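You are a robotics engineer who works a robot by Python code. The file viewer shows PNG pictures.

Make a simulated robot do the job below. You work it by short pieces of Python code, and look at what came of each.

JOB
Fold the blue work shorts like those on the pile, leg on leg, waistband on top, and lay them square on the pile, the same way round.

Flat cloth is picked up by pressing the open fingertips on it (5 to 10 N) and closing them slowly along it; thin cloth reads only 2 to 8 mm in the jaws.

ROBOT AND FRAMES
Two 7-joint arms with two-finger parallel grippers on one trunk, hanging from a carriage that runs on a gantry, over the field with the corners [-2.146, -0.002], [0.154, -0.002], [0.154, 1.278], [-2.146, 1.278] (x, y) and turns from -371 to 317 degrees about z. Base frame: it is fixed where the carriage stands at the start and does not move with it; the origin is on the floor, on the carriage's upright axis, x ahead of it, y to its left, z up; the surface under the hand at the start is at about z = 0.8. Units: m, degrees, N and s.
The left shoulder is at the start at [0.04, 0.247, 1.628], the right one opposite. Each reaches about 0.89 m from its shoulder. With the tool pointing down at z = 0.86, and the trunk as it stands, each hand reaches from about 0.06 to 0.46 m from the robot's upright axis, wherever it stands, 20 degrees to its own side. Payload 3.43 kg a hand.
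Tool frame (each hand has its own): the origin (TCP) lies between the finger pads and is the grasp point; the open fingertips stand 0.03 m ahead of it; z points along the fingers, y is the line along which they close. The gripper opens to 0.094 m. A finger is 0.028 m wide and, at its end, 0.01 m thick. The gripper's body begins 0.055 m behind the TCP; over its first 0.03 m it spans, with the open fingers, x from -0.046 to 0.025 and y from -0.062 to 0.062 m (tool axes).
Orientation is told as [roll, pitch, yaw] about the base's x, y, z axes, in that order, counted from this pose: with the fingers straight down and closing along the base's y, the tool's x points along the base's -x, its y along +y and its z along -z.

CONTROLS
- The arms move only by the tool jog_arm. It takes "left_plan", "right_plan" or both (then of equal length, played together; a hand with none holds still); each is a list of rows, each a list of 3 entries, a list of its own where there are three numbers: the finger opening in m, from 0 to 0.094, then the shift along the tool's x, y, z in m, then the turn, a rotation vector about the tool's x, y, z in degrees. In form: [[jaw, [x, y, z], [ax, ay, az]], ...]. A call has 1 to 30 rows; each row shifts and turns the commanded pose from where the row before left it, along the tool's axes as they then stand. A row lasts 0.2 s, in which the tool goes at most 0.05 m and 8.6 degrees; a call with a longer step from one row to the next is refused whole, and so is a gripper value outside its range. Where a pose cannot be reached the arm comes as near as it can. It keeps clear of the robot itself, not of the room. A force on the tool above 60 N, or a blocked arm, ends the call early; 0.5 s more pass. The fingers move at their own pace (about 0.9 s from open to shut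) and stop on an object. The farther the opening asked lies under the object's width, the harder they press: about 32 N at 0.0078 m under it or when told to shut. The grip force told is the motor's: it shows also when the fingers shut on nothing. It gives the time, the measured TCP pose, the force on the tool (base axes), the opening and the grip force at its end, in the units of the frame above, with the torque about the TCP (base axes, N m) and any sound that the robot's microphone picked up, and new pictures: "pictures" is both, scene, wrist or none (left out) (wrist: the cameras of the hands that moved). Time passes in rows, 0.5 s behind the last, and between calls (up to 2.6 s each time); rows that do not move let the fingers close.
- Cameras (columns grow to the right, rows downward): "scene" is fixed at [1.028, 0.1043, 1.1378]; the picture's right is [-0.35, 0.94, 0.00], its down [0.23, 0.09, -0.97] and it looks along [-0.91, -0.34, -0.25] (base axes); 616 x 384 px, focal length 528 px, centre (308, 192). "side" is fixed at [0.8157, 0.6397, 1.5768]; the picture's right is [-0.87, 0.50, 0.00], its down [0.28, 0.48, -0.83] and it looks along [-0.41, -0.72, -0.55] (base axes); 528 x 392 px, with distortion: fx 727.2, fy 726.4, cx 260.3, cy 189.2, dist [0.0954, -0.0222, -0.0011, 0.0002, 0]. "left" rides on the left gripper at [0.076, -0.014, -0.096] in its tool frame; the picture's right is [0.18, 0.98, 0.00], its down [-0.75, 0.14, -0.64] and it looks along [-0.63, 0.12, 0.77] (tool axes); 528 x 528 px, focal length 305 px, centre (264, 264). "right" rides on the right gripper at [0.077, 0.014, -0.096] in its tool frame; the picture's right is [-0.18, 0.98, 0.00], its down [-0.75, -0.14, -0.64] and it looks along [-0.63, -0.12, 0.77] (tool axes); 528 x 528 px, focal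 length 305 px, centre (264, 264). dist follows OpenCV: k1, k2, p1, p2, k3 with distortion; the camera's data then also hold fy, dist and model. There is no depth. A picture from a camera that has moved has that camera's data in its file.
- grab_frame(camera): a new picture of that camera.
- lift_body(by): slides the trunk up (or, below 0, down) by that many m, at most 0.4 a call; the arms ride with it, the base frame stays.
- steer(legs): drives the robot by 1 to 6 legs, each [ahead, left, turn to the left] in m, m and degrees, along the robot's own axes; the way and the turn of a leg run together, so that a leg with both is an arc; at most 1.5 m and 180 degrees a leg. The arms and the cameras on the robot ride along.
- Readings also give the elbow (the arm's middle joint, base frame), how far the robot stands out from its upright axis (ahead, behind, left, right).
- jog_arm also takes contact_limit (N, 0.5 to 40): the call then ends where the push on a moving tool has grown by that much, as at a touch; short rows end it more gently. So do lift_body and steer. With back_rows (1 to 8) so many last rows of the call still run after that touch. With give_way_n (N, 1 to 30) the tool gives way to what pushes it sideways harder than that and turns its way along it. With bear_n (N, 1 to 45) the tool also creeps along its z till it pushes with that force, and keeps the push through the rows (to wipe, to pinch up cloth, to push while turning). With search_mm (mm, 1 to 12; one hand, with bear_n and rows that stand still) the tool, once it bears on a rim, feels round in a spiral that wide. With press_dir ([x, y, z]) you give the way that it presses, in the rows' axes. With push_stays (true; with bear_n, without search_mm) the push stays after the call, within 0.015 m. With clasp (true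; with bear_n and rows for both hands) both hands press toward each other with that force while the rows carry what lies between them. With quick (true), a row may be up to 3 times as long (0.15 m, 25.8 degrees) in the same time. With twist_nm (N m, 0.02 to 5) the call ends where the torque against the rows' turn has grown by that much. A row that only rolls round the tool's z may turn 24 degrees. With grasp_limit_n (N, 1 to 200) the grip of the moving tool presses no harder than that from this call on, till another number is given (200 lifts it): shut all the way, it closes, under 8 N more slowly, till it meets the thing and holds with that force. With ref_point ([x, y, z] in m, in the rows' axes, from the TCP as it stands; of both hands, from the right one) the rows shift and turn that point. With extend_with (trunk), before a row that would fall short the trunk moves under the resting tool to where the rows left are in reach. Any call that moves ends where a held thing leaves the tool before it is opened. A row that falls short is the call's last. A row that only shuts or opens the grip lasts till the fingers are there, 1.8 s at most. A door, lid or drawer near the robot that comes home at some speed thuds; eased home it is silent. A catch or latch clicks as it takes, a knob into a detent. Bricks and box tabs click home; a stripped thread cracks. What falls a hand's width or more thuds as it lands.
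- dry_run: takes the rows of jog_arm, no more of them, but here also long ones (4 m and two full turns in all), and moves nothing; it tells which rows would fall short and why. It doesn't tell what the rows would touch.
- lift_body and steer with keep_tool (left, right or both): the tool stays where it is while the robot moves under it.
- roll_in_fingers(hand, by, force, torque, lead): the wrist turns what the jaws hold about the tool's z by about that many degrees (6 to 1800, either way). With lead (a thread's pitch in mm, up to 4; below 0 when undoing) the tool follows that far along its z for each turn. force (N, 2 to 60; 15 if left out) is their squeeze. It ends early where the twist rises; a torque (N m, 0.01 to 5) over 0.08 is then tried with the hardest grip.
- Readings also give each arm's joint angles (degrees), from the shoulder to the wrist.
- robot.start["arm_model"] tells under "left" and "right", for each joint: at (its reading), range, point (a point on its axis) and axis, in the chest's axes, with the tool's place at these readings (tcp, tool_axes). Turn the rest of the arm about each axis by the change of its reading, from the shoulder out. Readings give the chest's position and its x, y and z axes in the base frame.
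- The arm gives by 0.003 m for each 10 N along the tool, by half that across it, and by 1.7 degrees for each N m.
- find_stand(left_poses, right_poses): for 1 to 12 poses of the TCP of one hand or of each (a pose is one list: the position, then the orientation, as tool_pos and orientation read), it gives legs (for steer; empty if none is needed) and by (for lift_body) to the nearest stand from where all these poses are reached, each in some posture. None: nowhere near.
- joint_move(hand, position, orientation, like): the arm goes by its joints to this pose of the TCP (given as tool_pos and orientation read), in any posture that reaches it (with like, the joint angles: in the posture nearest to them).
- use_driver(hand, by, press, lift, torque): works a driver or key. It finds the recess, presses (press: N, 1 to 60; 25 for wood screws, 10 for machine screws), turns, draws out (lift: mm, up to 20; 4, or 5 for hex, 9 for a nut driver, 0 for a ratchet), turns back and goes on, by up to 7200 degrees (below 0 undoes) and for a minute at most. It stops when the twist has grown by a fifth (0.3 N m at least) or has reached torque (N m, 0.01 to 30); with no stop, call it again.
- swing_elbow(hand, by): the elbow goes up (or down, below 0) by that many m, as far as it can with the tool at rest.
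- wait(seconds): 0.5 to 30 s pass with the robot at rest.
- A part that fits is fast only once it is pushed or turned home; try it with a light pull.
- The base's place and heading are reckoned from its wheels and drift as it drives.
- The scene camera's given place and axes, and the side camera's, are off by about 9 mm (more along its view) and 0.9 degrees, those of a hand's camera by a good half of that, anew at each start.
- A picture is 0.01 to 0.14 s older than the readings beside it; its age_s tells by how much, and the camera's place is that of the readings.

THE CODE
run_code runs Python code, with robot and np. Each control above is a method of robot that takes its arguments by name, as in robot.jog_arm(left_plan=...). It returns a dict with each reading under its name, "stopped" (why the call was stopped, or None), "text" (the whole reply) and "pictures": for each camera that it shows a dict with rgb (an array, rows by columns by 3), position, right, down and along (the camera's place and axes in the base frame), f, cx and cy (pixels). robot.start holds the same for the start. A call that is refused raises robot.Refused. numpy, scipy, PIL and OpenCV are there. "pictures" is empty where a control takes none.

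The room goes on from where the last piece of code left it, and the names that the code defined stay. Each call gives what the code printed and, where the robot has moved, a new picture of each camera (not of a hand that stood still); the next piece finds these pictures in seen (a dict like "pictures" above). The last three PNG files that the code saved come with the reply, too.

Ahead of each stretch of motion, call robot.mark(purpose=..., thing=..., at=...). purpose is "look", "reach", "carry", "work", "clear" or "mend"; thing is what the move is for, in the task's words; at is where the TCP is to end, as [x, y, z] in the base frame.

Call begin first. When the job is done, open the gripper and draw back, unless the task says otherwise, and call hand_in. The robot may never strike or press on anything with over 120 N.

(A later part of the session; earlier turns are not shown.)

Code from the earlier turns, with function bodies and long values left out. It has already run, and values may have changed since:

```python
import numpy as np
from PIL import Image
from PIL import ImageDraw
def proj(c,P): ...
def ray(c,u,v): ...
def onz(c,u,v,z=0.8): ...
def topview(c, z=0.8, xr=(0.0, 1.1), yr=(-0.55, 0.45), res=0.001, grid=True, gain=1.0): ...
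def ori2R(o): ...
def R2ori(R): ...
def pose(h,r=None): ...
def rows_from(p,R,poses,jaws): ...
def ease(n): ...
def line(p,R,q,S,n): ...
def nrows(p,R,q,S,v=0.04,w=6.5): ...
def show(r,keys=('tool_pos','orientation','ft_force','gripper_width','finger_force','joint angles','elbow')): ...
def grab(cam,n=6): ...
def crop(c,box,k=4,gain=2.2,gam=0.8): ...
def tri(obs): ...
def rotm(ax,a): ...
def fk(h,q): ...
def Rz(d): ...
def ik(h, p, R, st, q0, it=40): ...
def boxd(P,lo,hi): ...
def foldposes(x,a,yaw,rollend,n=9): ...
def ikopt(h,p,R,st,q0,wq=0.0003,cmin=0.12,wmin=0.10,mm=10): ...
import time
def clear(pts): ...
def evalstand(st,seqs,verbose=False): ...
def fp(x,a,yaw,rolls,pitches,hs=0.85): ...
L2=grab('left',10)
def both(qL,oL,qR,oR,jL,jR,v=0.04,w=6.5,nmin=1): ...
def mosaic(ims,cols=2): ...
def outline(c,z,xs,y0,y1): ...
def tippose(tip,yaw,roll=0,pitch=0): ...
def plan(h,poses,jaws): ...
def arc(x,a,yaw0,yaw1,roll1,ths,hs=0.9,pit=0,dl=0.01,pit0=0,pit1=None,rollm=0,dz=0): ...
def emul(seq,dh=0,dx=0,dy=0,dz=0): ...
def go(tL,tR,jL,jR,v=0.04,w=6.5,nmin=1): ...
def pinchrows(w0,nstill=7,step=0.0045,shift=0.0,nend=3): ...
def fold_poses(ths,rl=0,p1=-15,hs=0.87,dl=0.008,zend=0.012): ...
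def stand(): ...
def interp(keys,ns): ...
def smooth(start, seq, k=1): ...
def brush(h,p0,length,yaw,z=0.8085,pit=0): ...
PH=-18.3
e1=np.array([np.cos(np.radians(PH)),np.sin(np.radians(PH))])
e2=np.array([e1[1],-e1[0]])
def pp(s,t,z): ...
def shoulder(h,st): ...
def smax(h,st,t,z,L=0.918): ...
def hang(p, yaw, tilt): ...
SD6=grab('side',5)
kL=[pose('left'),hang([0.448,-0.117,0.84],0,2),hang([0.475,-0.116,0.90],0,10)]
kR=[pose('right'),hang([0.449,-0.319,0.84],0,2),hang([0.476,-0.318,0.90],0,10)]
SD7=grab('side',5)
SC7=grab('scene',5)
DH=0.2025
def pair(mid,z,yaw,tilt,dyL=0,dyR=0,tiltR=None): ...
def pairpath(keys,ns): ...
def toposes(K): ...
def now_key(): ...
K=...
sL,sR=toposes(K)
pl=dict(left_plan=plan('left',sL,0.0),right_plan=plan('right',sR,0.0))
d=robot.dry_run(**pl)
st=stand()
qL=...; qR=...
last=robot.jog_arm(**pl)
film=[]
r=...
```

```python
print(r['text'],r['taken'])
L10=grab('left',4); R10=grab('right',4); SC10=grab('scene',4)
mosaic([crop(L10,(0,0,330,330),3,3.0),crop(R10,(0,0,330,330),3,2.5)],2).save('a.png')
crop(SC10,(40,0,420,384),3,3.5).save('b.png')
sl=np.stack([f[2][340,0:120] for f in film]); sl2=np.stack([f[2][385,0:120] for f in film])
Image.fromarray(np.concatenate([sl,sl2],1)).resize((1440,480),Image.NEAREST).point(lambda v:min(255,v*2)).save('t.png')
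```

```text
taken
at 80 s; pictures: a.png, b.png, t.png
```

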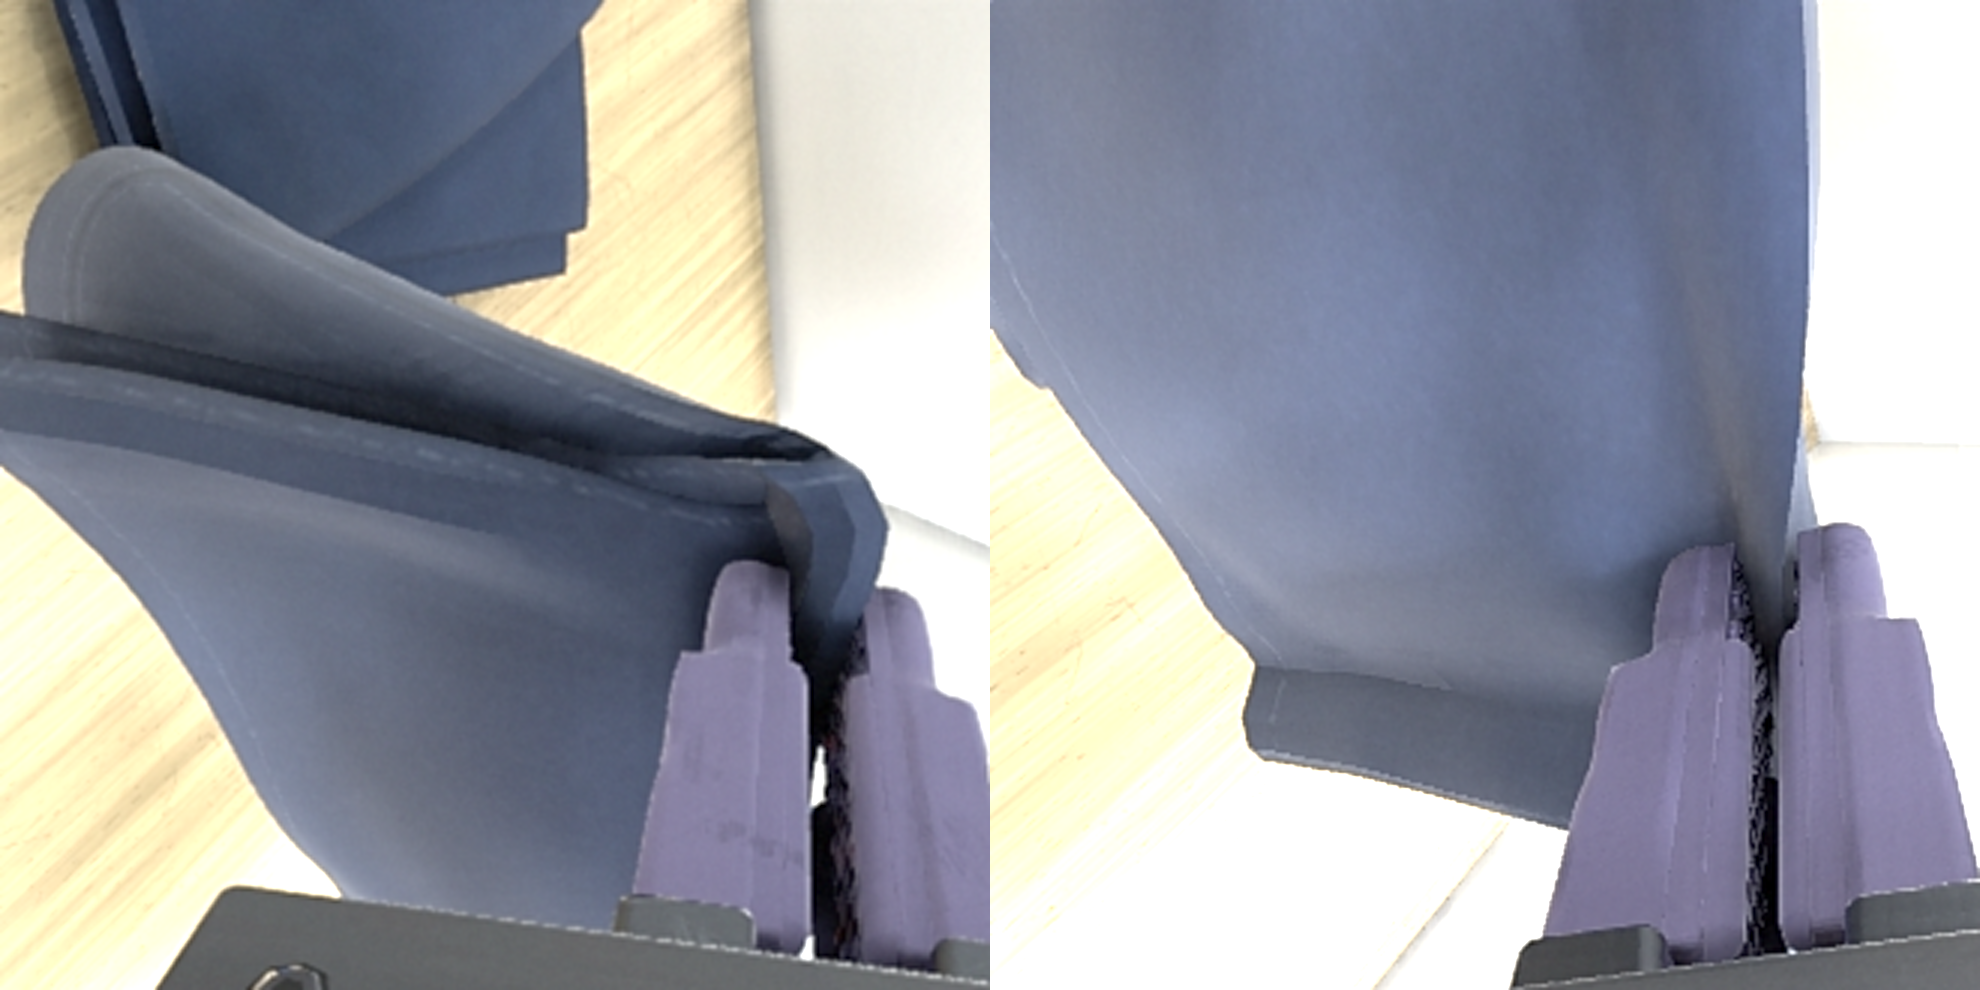

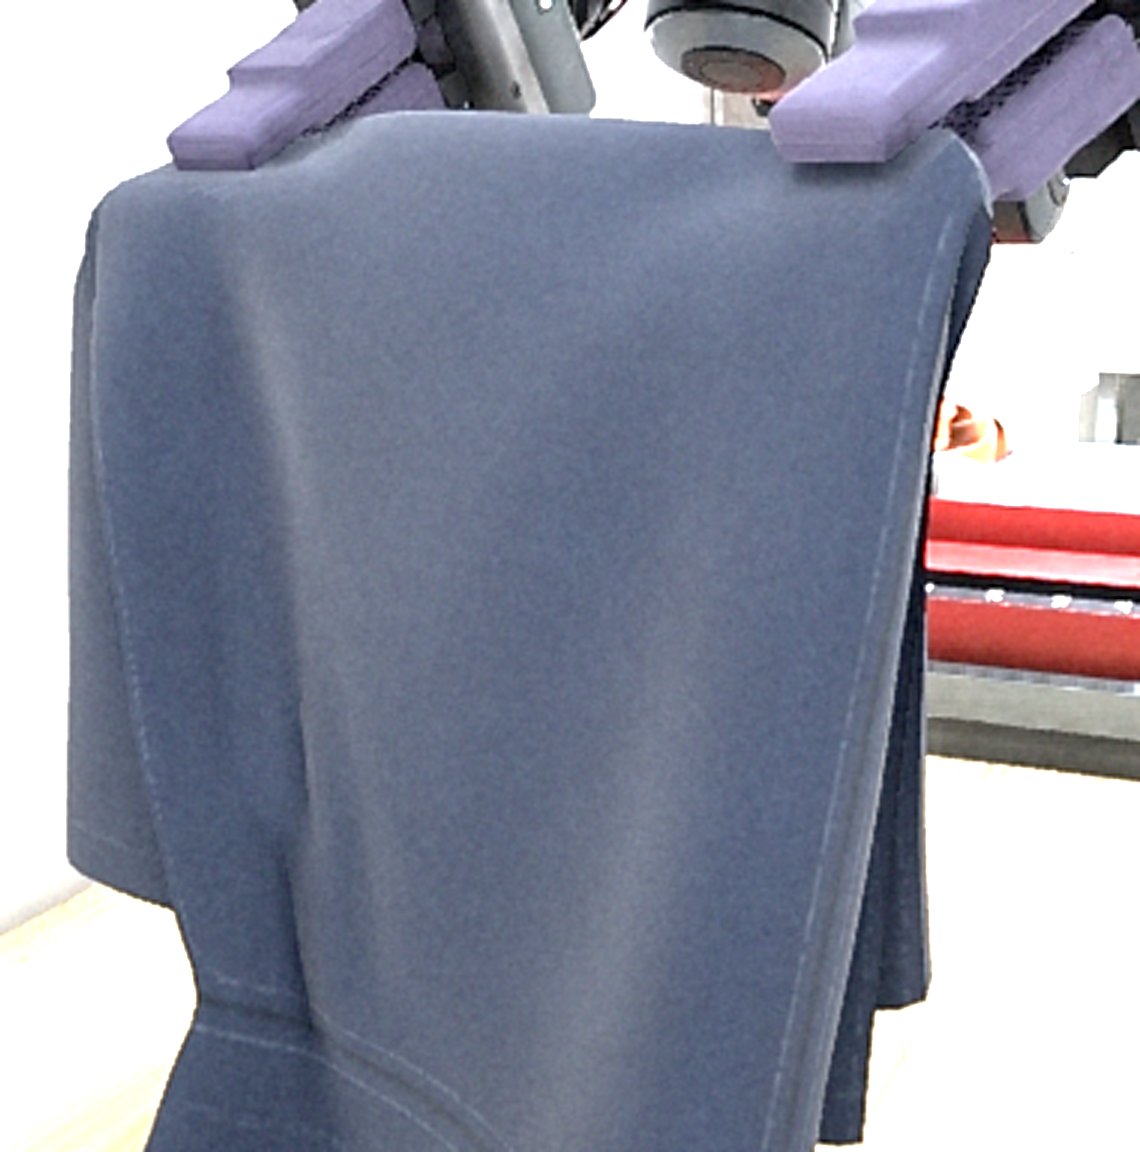

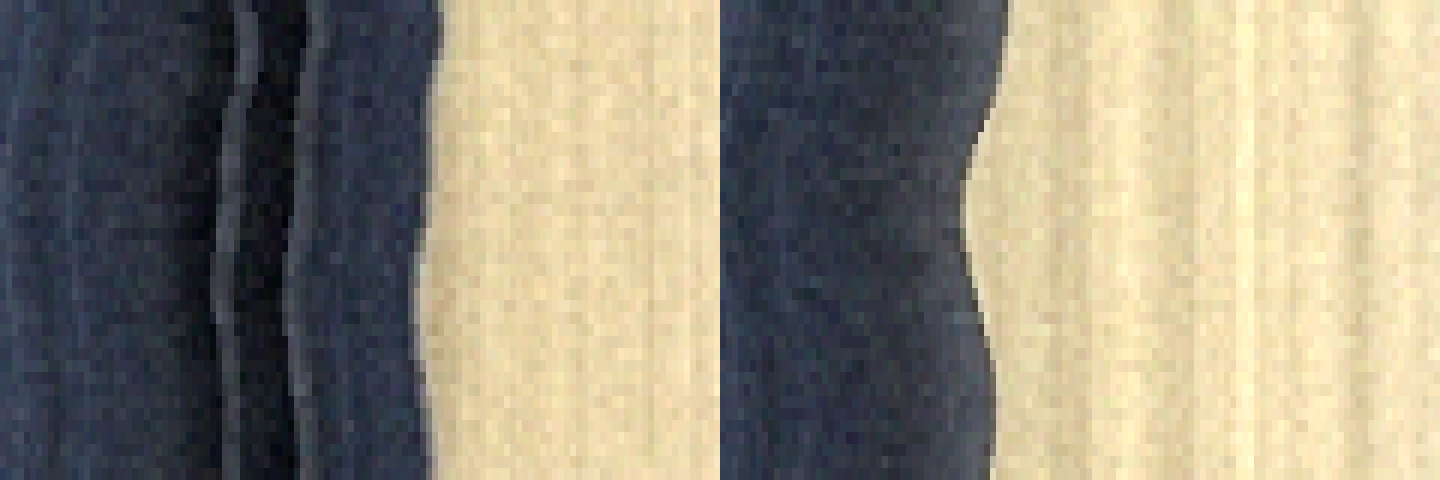

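```python
print('scene cam seen from left hand at',proj(L10,np.array([1.028,0.1043,1.1378])),' from right',proj(R10,np.array([1.028,0.1043,1.1378])))
def simchain(cases,T=3.2,dt=2e-4):
    B=len(cases); N=18; g=9.81
    Lf=np.array([c['L'] for c in cases]); l=(Lf/(N-1))[:,None]; cb=np.array([c['c'] for c in cases])[:,None]; mu=np.array([c['mu'] for c in cases])[:,None]
    tau=np.array([c['tau'] for c in cases])[:,None]; wall=np.array([c.get('wall',9) for c in cases])[:,None]
    nst=int(T/dt); tt=np.arange(nst)*dt
    aim=np.stack([np.stack([np.interp(tt,c['t'],np.array(c['path'])[:,k]) for k in range(3)],-1) for c in cases],1)
    h1=aim[0].copy(); h=aim[0].copy()
    X=np.zeros((B,N+1,2)); X[:,1:,0]=h[:,:1]+np.minimum(np.arange(N)*0.006,0.012); X[:,1:,1]=h[:,1:2]-np.arange(N)*l+np.minimum(np.arange(N)*0.002,0.004)
    V=np.zeros_like(X); ks=85*g/l**2; kb=g*cb**3/l**4; rec=[]
    for it in range(-4000,nst):
        a=aim[max(it,0)]; h1+=(a-h1)*dt/tau; h+=(h1-h)*dt/tau
        X[:,1]=h[:,:2]; d=np.stack([np.sin(np.radians(h[:,2])),-np.cos(np.radians(h[:,2]))],-1); X[:,0]=X[:,1]-d*l
        E=X[:,1:]-X[:,:-1]; n=np.sqrt((E**2).sum(-1)); U=E/n[...,None]; dv=V[:,1:]-V[:,:-1]
        f=(ks*(n-l)+300*(dv*U).sum(-1))[...,None]*U; F=np.zeros_like(X); F[:,:-1]+=f; F[:,1:]-=f
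        C=(X[:,2:]-2*X[:,1:-1]+X[:,:-2]+0.01*(V[:,2:]-2*V[:,1:-1]+V[:,:-2]))*kb[...,None]
        F[:,2:]-=C; F[:,1:-1]+=2*C; F[:,:-2]-=C; F[...,1]-=g; F-=V*(12 if it<0 else 0.8)
        x=X[...,0]; u=np.clip((x-0.268)/0.016,0,1); gz=0.836-0.034*(3*u*u-2*u**3); sl=-0.034*6*u*(1-u)/0.016; nn=np.sqrt(1+sl*sl)
        Nn=np.stack([-sl/nn,1/nn],-1); Tt=np.stack([1/nn,sl/nn],-1); pen=(gz-X[...,1])/nn
        fn=np.where(pen>0,np.maximum(0,1e5*pen-300*(V*Nn).sum(-1)),0); vt=(V*Tt).sum(-1)
        F+=fn[...,None]*Nn-(np.clip(vt/dt*0.5+(F*Tt).sum(-1)*0.9,-mu*fn,mu*fn))[...,None]*Tt
        F[...,0]-=np.where(x>wall,1e5*(x-wall)+300*V[...,0],0)
        V+=F*dt; V[:,:2]=0; X+=V*dt
        if it>=0 and it%250==0: rec.append(X.copy())
    return np.array(rec)
def mk(s0,s1,z0,rows_after,stretch=1.0,nf=2):
    path=[[s0,z0,78]]+[[s0+(s1-s0)*(i+1)/nf,z0,80] for i in range(nf)]+[[s1+ds,z0+dz,78] for ds,dz in rows_after]
    t=[0]+[0.2*(i+1) for i in range(nf-1)]; t.append(t[-1]+0.2*stretch); t+= [t[-1]+0.2*(i+1) for i in range(len(rows_after))]
    return dict(path=path,t=t)
designs={'A':(0.15,0.225,1.105,[(0,-0.02),(-0.003,-0.055)]),'B':(0.15,0.225,1.105,[(0,-0.045),(-0.003,-0.055)]),'C':(0.15,0.225,1.115,[(0,-0.02),(-0.003,-0.065)]),
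 'D':(0.13,0.225,1.105,[(0,-0.03),(-0.003,-0.055)]),'E':(0.13,0.225,1.105,[(0,-0.015),(-0.003,-0.055)]),'F':(0.17,0.228,1.105,[(0,-0.025),(-0.003,-0.055)])}
var=[dict(L=L,c=c,mu=0.5,tau=tau,st=s_) for L in (0.25,0.262) for c in (0.014,0.022) for tau,s_ in ((0.04,1),(0.1,1),(0.07,1.5))]
cases=[{**v,**mk(*dsg,stretch=v['st'])} for dsg in designs.values() for v in var]
t0=time.time(); rec=simchain(cases,T=2.4); print(time.time()-t0)
im=Image.new('RGB',(12*150,len(designs)*260),'white'); dr=ImageDraw.Draw(im)
for i,nm in enumerate(designs):
    print(nm,'end',rec[-1,i*12:(i+1)*12,-1,0].round(3).tolist(),'peak',rec[:,i*12:(i+1)*12,-1,0].max(0).round(2).tolist())
    for j in range(12):
        tf=lambda P:[(j*150+(p[0]-0.15)*750,i*260+(1.12-p[1])*750) for p in P]
        dr.line(tf([(0.15,0.836),(0.275,0.836),(0.275,0.8),(0.34,0.8)]),fill='gray'); dr.line(tf(rec[-1,i*12+j]),fill='blue'); dr.line(tf(rec[:,i*12+j,-1]),fill='red')
im.save('t.png')
```

```text
scene cam seen from left hand at (array([ 547.13430282, -250.70028845]), np.float64(0.16542706000000004))  from right (array([ 519.54651256, -960.28358935]), np.float64(0.11529735000000002))
4.734832763671875
A end [0.279, 0.273, 0.248, 0.281, 0.278, 0.258, 0.242, 0.23, 0.262, 0.251, 0.232, 0.257] peak [0.29, 0.27, 0.26, 0.29, 0.28, 0.27, 0.25, 0.23, 0.26, 0.25, 0.23, 0.26]
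B end [0.256, 0.24, 0.259, 0.257, 0.241, 0.26, 0.228, 0.212, 0.242, 0.227, 0.21, 0.246] peak [0.26, 0.24, 0.26, 0.26, 0.24, 0.26, 0.23, 0.21, 0.25, 0.23, 0.21, 0.25]
C end [0.279, 0.258, 0.25, 0.281, 0.276, 0.257, 0.285, 0.264, 0.274, 0.285, 0.261, 0.28] peak [0.29, 0.27, 0.26, 0.29, 0.28, 0.27, 0.29, 0.27, 0.27, 0.29, 0.27, 0.28]
D end [0.279, 0.279, 0.273, 0.281, 0.281, 0.276, 0.238, 0.224, 0.26, 0.245, 0.222, 0.26] peak [0.3, 0.28, 0.27, 0.3, 0.28, 0.28, 0.25, 0.23, 0.26, 0.25, 0.22, 0.26]
E end [0.279, 0.274, 0.272, 0.281, 0.277, 0.273, 0.284, 0.242, 0.275, 0.285, 0.256, 0.283] peak [0.3, 0.28, 0.27, 0.3, 0.28, 0.28, 0.31, 0.25, 0.28, 0.31, 0.26, 0.28]
F end [0.279, 0.258, 0.259, 0.281, 0.259, 0.25, 0.24, 0.227, 0.244, 0.24, 0.227, 0.25] peak [0.28, 0.26, 0.26, 0.28, 0.26, 0.26, 0.24, 0.23, 0.25, 0.24, 0.23, 0.25]
at 80 s; pictures: t.png
```

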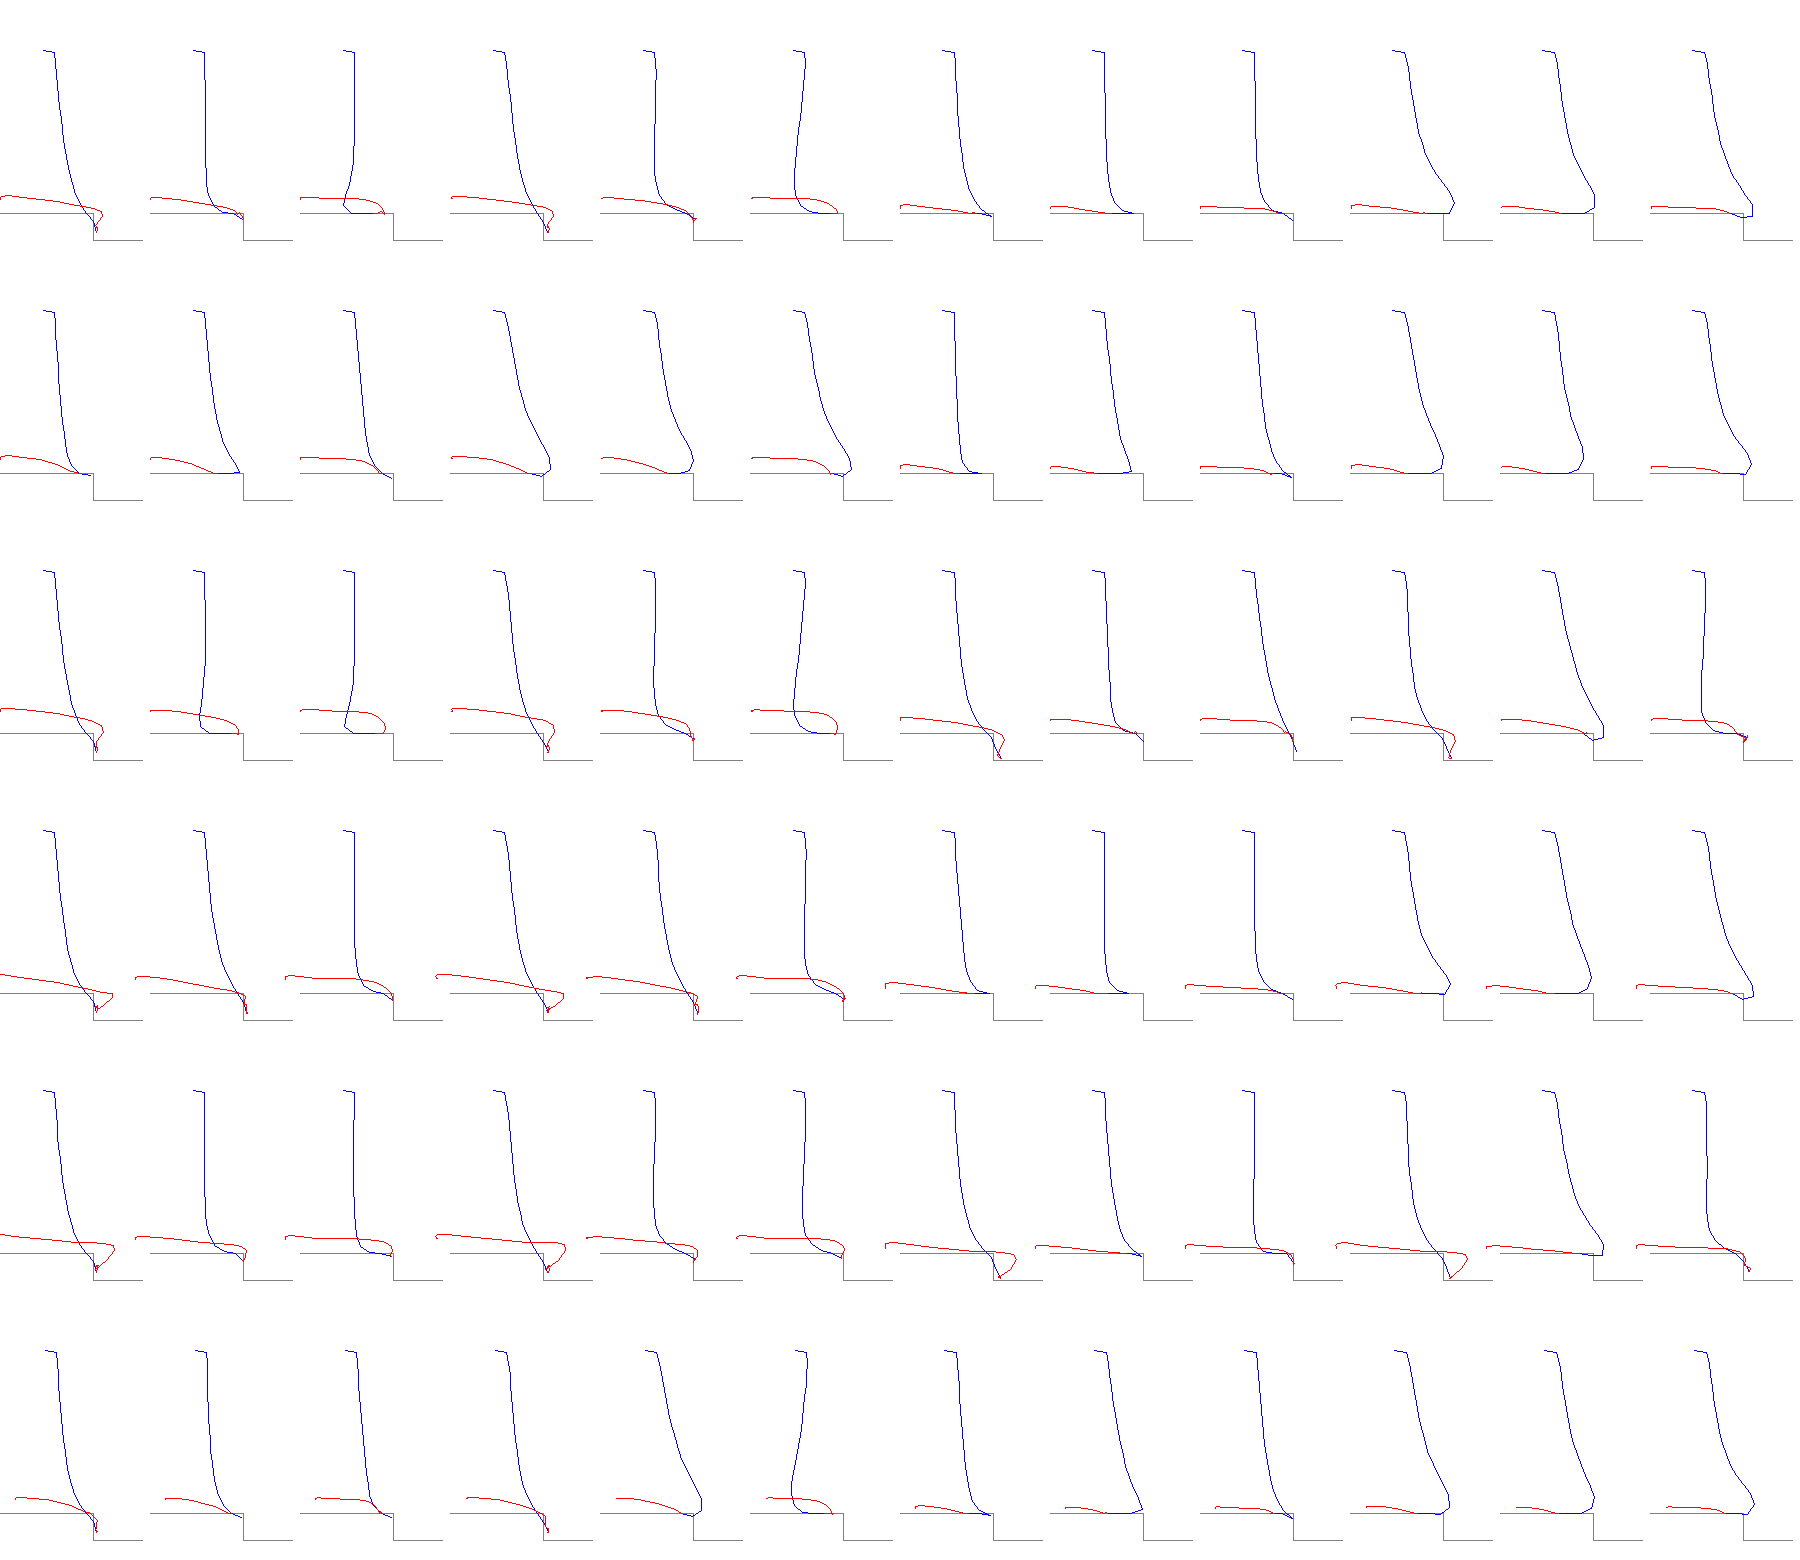

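```python
last=robot.wait(seconds=0.5); show(last,keys=('tool_pos','gripper_width','finger_force'))
```

```text
t 80.4 stopped None
left {'tool_pos': [0.7191, 0.0211, 1.1427], 'gripper_width': 0.0097, 'finger_force': 29.4}
right {'tool_pos': [0.6529, -0.1789, 1.1426], 'gripper_width': 0.0074, 'finger_force': 10.1}
base [0.1484, 0.1177, -28.4] chest [0.1477, 0.1184, 1.4771] out [0.62, 0.09, 0.56, 0.31]
at 80 s; pictures: scene, side
```

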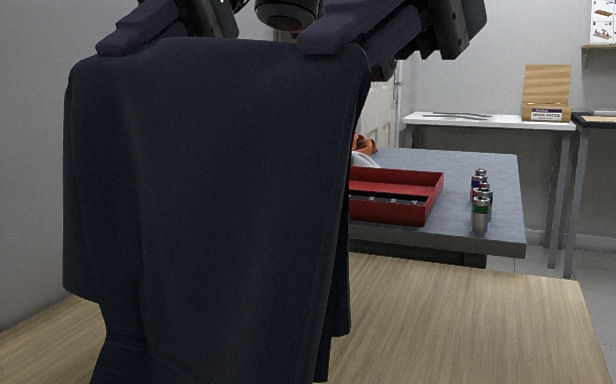

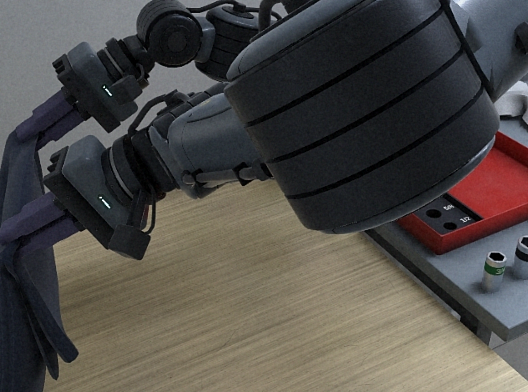

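```python
robot.mark(purpose='carry',thing='the folded blue work shorts, toward the pile',at=[0.76,0.14,1.14])
last=robot.steer(legs=[[0.0243,-0.053,18.5]]); show(last); print([l for l in last['text'].split('\n') if not l.startswith(('left_','right_'))])
L11=grab('left',4); R11=grab('right',4)
print(proj(L11,np.array([1.028,0.1043,1.1378])),proj(R11,np.array([1.028,0.1043,1.1378])), np.round(now_key(),3))
```

```text
t 82.0 stopped None
left {'tool_pos': [0.7255, 0.1518, 1.1426], 'orientation': [59.8, -0.1, -97.6], 'ft_force': [1.6, 2.9, 0.0], 'gripper_width': 0.0097, 'finger_force': 29.1, 'joint angles': [81.3, 47.1, -120.4, 116.0, 2.3, -67.1, 19.3], 'elbow': [0.516, 0.482, 1.424]}
right {'tool_pos': [0.7266, -0.0589, 1.1424], 'orientation': [59.9, 0.2, -79.8], 'ft_force': [-1.8, 2.8, -1.0], 'gripper_width': 0.0074, 'finger_force': 9.9, 'joint angles': [6.5, -4.4, -23.2, 102.0, 5.6, -49.7, 86.3], 'elbow': [0.223, -0.161, 1.146]}
base [0.1542, 0.0595, -9.8] chest [0.153, 0.0614, 1.4771] out [0.62, 0.09, 0.56, 0.31]
['t: 82.0', 'trunk travel left (down, up): [-0.63, 0.151]', 'robot x, y, heading: [0.1542, 0.0595, -9.8]', 'stands out: [0.62, 0.09, 0.56, 0.31]', 'chest position: [0.153, 0.0614, 1.4771]', 'chest axes: [[0.9852, -0.1714, -0.0003], [0.1714, 0.9852, 0.0], [0.0003, 0.0, 1.0]]']
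(array([390.53808911, 136.45647031]), np.float64(0.3506721400000001)) (array([427.10034145, -78.71954358]), np.float64(0.25623318000000006)) [ 7.520e-01  4.700e-02  1.127e+00  2.650e-01  5.980e+01 -7.865e+00
  9.935e+00]
at 82 s; pictures: scene, right, left, side
```

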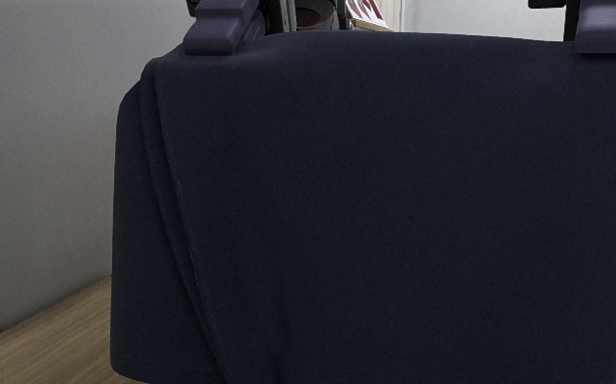

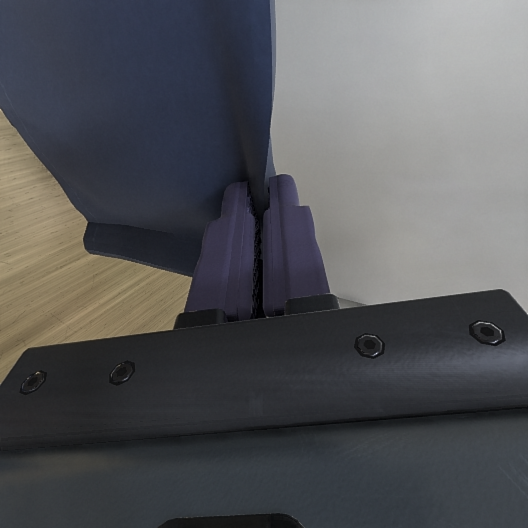

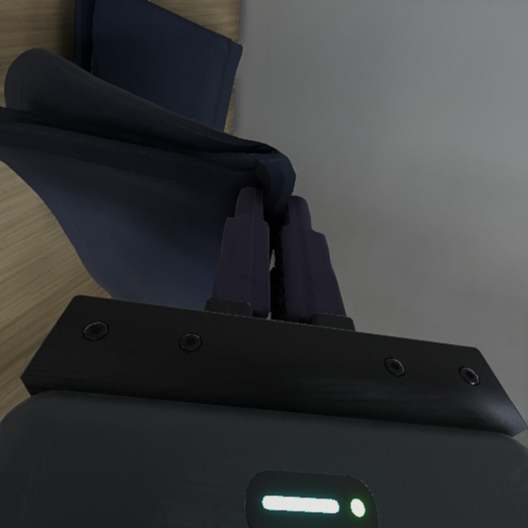

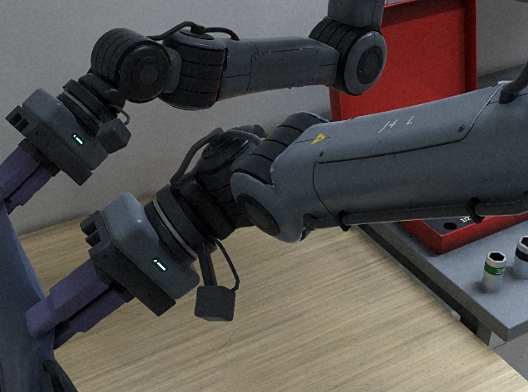

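```python
L11=grab('left',8); R11=grab('right',4); SC11=grab('scene',4); SD11=grab('side',4)
crop(L11,(0,0,310,250),5,3.2).save('a.png')
mosaic([topview(c,z=0.836,xr=(0.75,1.25),yr=(-0.2,0.28),res=0.0008,gain=2.2) for c in (L2,L10,L11)],3).save('t.png')
print('hem outer corner',tri([(SC11,(113,370)),(R11,(87,252))]))
def ony(c,u,v,y):
    d=ray(c,u,v); return c['position']+d*(y-c['position'][1])/d[1]
for y in (0.165,0.175,0.185): print(y,'waist end',ony(L11,6,85,y).round(3),ony(L11,20,55,y).round(3))
print(L11['position'])
```

```text
hem outer corner (array([ 0.76441818, -0.12855267,  0.9203952 ]), [0.011070989408198659, 0.01107098940819855])
0.165 waist end [0.742 0.165 0.954] [0.779 0.165 0.906]
0.175 waist end [0.73  0.175 0.984] [0.762 0.175 0.942]
0.185 waist end [0.717 0.185 1.013] [0.744 0.185 0.978]
[0.6466 0.2403 1.1788]
at 84 s; pictures: a.png, t.png
```

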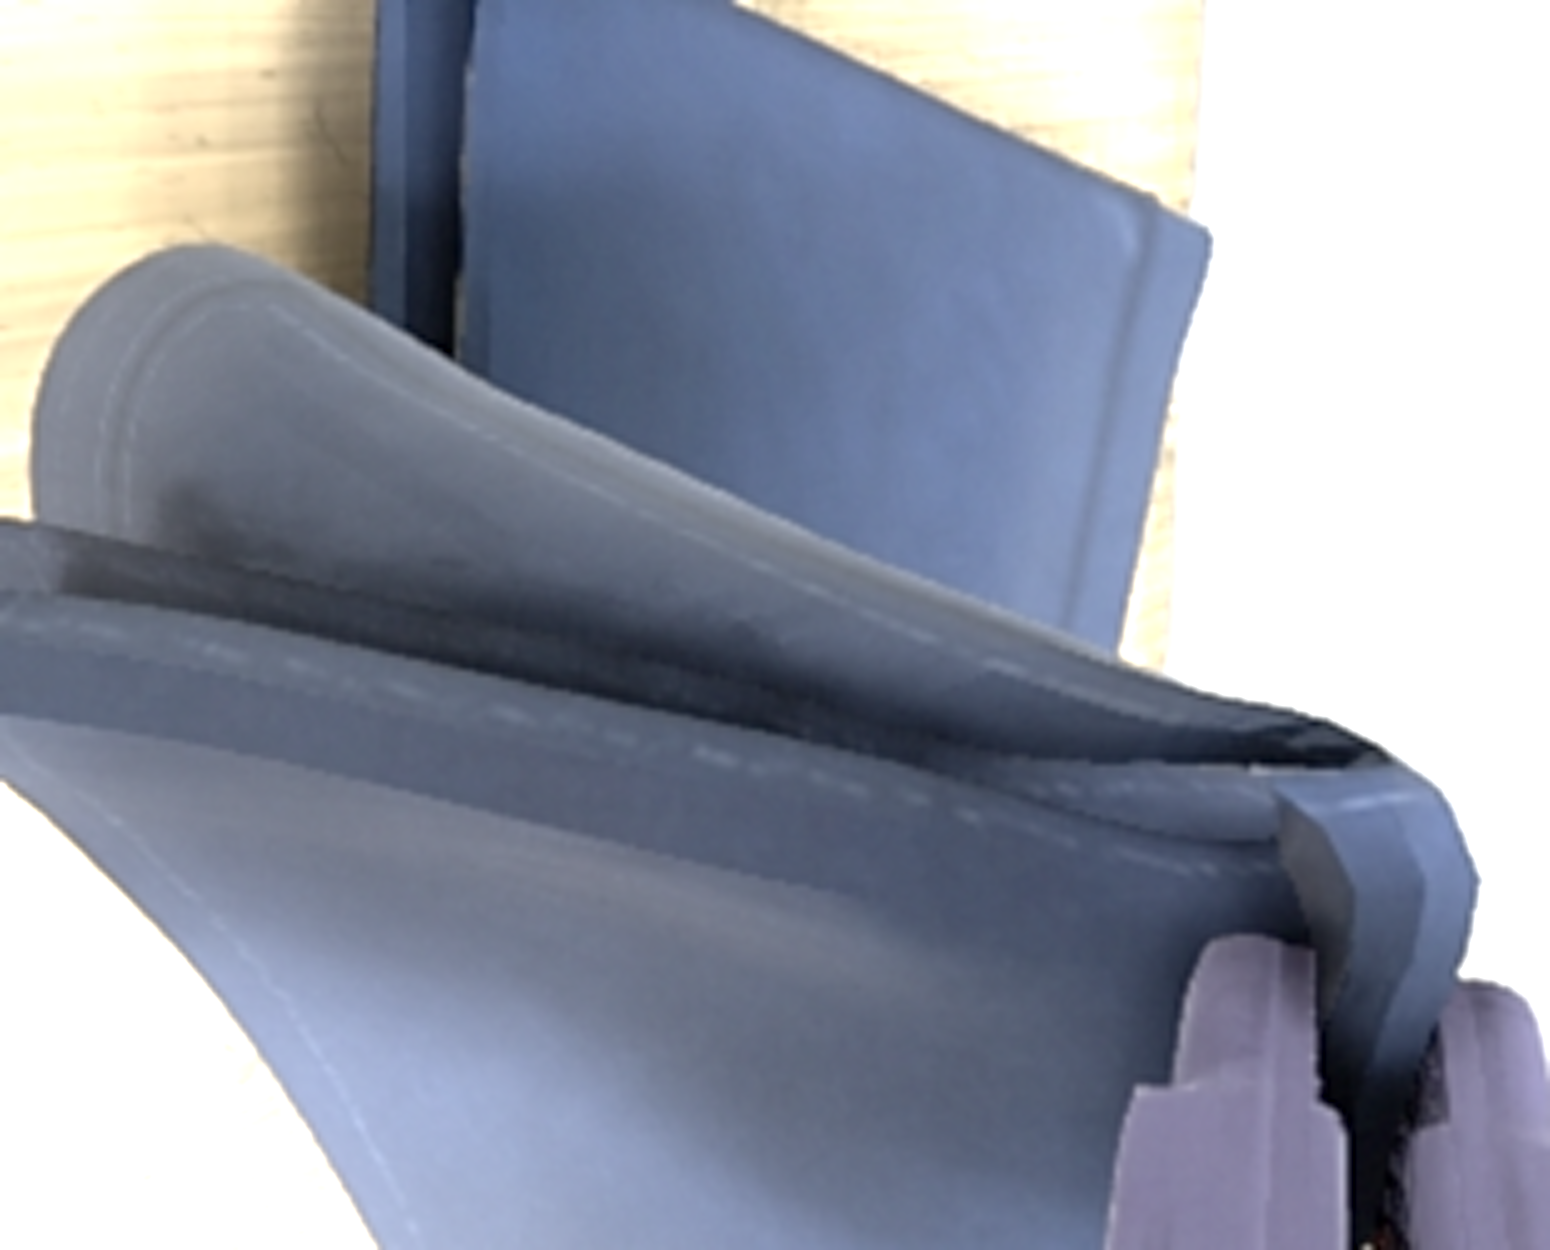

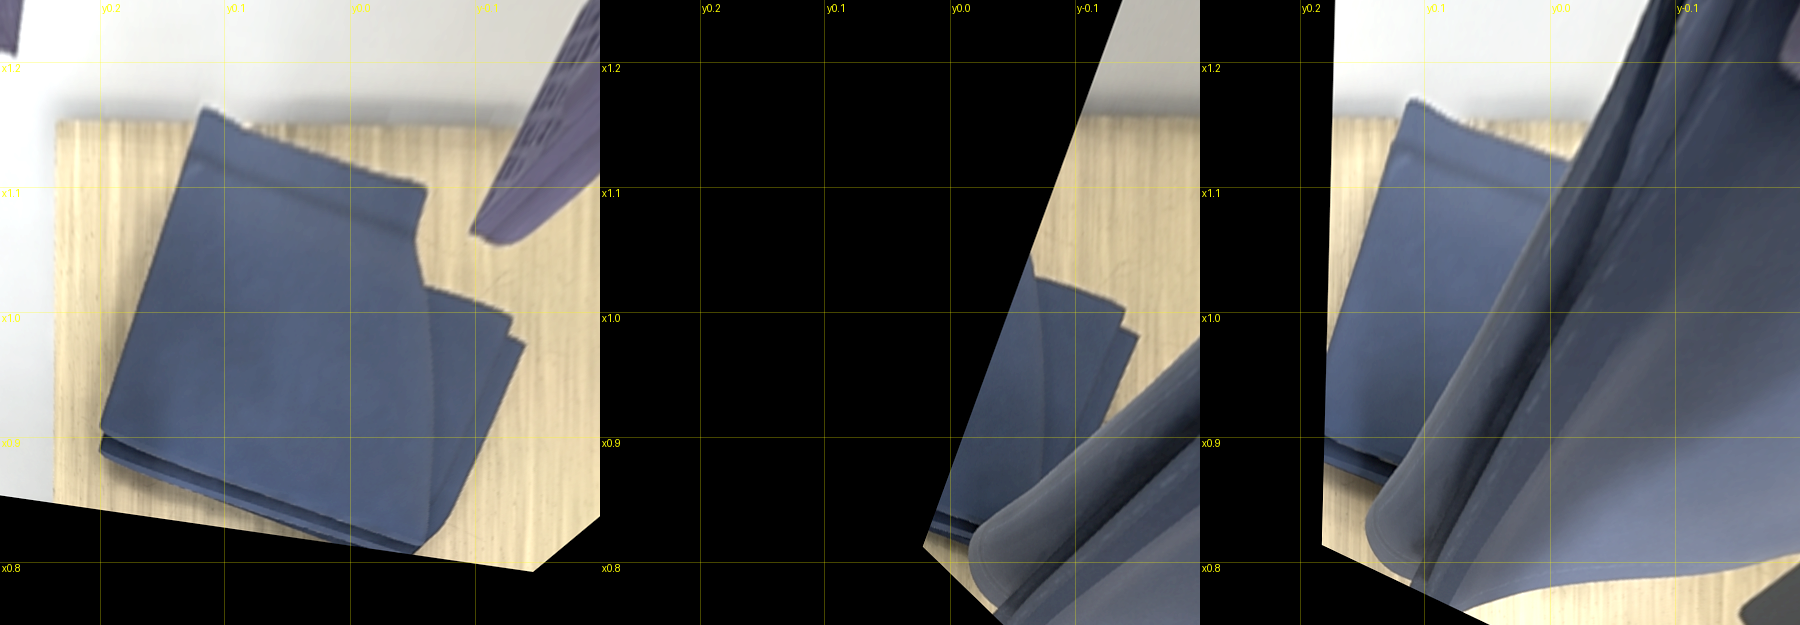

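```python
A=np.array([0.904,0.194]); TM=0.137
def key(s,z,tilt,dyL=0,dyR=0,t=TM): 
    m=A+s*e1+t*e2; return [m[0],m[1],z,PH,tilt,dyL,dyR]
k0=np.array(now_key()); k1=np.array(key(0.128,1.118,74,3,10))
n=12; K=np.array([k0+(k1-k0)*u for u in (lambda t:3*t*t-2*t**3)(np.arange(1,n+1)/n)])
sL,sR=toposes(K); pl=dict(left_plan=plan('left',sL,0.0),right_plan=plan('right',sR,0.0))
d=robot.dry_run(**pl); print(d['text'])
st=stand(); qL=last['left_joint angles']; qR=last['right_joint angles']
for a,b in zip(sL,sR):
    qL,e,er,pl_=ik('left',*a,st,qL); qR,e2_,er2,pr_=ik('right',*b,st,qR)
print(qL.round(),qR.round(),e,e2_)
for cz in (1.4,1.32,1.26,1.2):
    s_=(st[0],st[1],st[2],cz)
    qL,e,er,pl_=ik('left',*sL[-1],s_,qL); qR,e2_,er2,pr_=ik('right',*sR[-1],s_,qR); print(cz,qL.round(),qR.round(),pl_[3].round(3),pr_[3].round(3),np.round(clear(pr_),3))
for k in [key(0.176,1.118,76,3,10),key(0.225,1.118,78,3,10),key(0.225,1.1,78,3,10),key(0.223,1.058,77,3,10),key(0.2,1.02,72,2,8),key(0.12,0.95,60,0,4),key(0.02,0.858,48,0,0)]:
    a,b=toposes([k]); qL,e,er,pl_=ik('left',*a[0],s_,qL); qR,e2_,er2,pr_=ik('right',*b[0],s_,qR); print(np.round(k,3),qL.round(),qR.round(),round(e,4),round(e2_,4),pl_[3].round(3),pr_[3].round(3))
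```

```text
every row is in reach
[  75.   21. -122.   50.   14.  -26.   21.] [ 42. -18. -21.  37.  25.  -9.  94.] 5.147990520172375e-06 1.9895413687214447e-05
1.4 [  84.   28. -120.   63.    7.  -29.   20.] [ 40. -17. -22.  53.  27. -22.  89.] [0.562 0.375 1.352] [ 0.393 -0.117  1.173] [0.266 0.267]
1.32 [  92.   32. -116.   71.   -2.  -30.   21.] [ 42. -18. -22.  62.  29. -32.  84.] [0.559 0.398 1.317] [ 0.403 -0.117  1.104] [0.216 0.267]
1.26 [  97.   34. -113.   75.   -9.  -30.   23.] [ 46. -18. -22.  65.  32. -39.  81.] [0.555 0.409 1.286] [ 0.417 -0.116  1.061] [0.18  0.267]
1.2 [ 102.   35. -110.   76.  -17.  -29.   25.] [ 52. -19. -22.  67.  34. -45.  79.] [0.55  0.413 1.253] [ 0.433 -0.115  1.026] [0.147 0.267]
[ 1.028e+00  9.000e-03  1.118e+00 -1.830e+01  7.600e+01  3.000e+00
  1.000e+01] [  99.   27. -110.   61.  -12.  -23.   23.] [ 59. -19. -17.  52.  27. -37.  84.] 0.0 0.0 [0.565 0.367 1.239] [ 0.453 -0.119  1.06 ]
[ 1.075e+00 -7.000e-03  1.118e+00 -1.830e+01  7.800e+01  3.000e+00
  1.000e+01] [  94.   15. -110.   38.   -9.  -13.   21.] [ 72. -19. -13.  28.  20. -24.  92.] 0.0002 0.0 [0.574 0.298 1.215] [ 0.477 -0.125  1.129]
[ 1.075e+00 -7.000e-03  1.100e+00 -1.830e+01  7.800e+01  3.000e+00
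  1.000e+01] [  93.   15. -110.   37.   -7.  -13.   21.] [ 71. -19. -13.  26.  20. -22.  93.] 0.0 0.0 [0.575 0.296 1.205] [ 0.476 -0.124  1.124]
[ 1.073e+00 -6.000e-03  1.058e+00 -1.830e+01  7.700e+01  3.000e+00
  1.000e+01] [  89.   14. -111.   35.   -5.  -13.   21.] [ 70. -19. -13.  22.  20. -18.  94.] 0.0001 0.0 [0.574 0.291 1.184] [ 0.474 -0.123  1.118]
[ 1.051e+00  1.000e-03  1.020e+00 -1.830e+01  7.200e+01  2.000e+00
  8.000e+00] [  89.   19. -112.   44.   -8.  -15.   22.] [ 63. -20. -14.  31.  25. -25.  91.] 0.0002 0.0 [0.574 0.32  1.185] [ 0.461 -0.115  1.082]
[ 9.75e-01  2.60e-02  9.50e-01 -1.83e+01  6.00e+01  0.00e+00  4.00e+00] [  91.   30. -112.   66.  -17.  -19.   24.] [ 48. -21. -23.  51.  38. -43.  86.] 0.0001 0.0 [0.563 0.388 1.194] [ 0.422 -0.102  1.013]
[  0.88    0.058   0.858 -18.3    48.      0.      0.   ] [  89.   38. -114.   82.  -24.  -24.   28.] [ 36. -21. -32.  61.  54. -53.  80.] 0.0 0.0 [0.546 0.433 1.182] [ 0.374 -0.088  0.964]
at 84 s; pictures: scene, side
```

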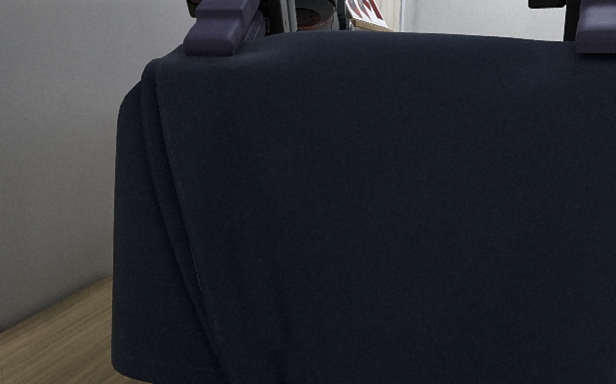

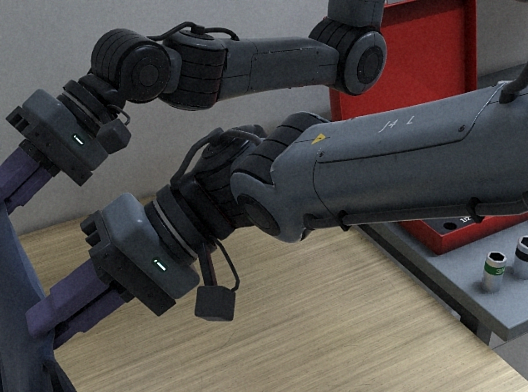

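```python
robot.mark(purpose='carry',thing='the folded blue work shorts, over the pile',at=sL[-1][0].tolist())
last=robot.jog_arm(**pl); show(last)
L12=grab('left',3)
if last['stopped'] is None:
    last=robot.lift_body(by=-0.277,keep_tool='both'); show(last); print([l for l in last['text'].split('\n') if not l.startswith(('left_','right_'))])
print(np.round(now_key(),4),np.round(k1,4))
```

```text
t 87.3 stopped None
left {'tool_pos': [0.9865, 0.1275, 1.1261], 'orientation': [73.8, 0.1, -105.4], 'ft_force': [-0.7, 2.7, -1.7], 'gripper_width': 0.0094, 'finger_force': 29.2, 'joint angles': [74.4, 21.3, -120.7, 49.7, 14.0, -25.4, 20.2], 'elbow': [0.556, 0.341, 1.374]}
right {'tool_pos': [0.9224, -0.0678, 1.1259], 'orientation': [74.0, 0.0, -98.3], 'ft_force': [-3.1, 2.3, -0.8], 'gripper_width': 0.0074, 'finger_force': 9.5, 'joint angles': [42.4, -17.3, -24.0, 36.3, 25.3, -10.1, 97.9], 'elbow': [0.403, -0.117, 1.26]}
base [0.1542, 0.0594, -9.8] chest [0.1531, 0.0614, 1.4768] out [0.84, 0.09, 0.42, 0.32]
t 92.0 stopped None
left {'tool_pos': [0.9867, 0.1273, 1.1271], 'orientation': [73.8, 0.1, -105.4], 'ft_force': [1.4, 2.8, -0.6], 'gripper_width': 0.0094, 'finger_force': 29.0, 'joint angles': [102.1, 34.6, -109.7, 75.7, -16.6, -28.4, 24.6], 'elbow': [0.551, 0.413, 1.255]}
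right {'tool_pos': [0.9229, -0.0679, 1.127], 'orientation': [73.9, 0.0, -98.3], 'ft_force': [-2.0, 2.3, -1.3], 'gripper_width': 0.0074, 'finger_force': 9.2, 'joint angles': [52.0, -16.7, -25.0, 66.6, 33.3, -46.8, 82.5], 'elbow': [0.436, -0.126, 1.028]}
base [0.1543, 0.0594, -9.8] chest [0.1531, 0.0614, 1.203] out [0.84, 0.09, 0.5, 0.32]
['t: 92.0', 'trunk travel left (down, up): [-0.353, 0.428]', 'robot x, y, heading: [0.1543, 0.0594, -9.8]', 'stands out: [0.84, 0.09, 0.5, 0.32]', 'chest position: [0.1531, 0.0614, 1.203]', 'chest axes: [[0.9852, -0.1711, -0.0001], [0.1711, 0.9852, 0.0], [0.0001, 0.0, 1.0]]']
[ 9.82900e-01  2.38000e-02  1.11870e+00 -1.82057e+01  7.38000e+01
  2.80570e+00  9.90570e+00] [ 9.825e-01  2.370e-02  1.118e+00 -1.830e+01  7.400e+01  3.000e+00
  1.000e+01]
at 92 s; pictures: scene, right, left, side
```

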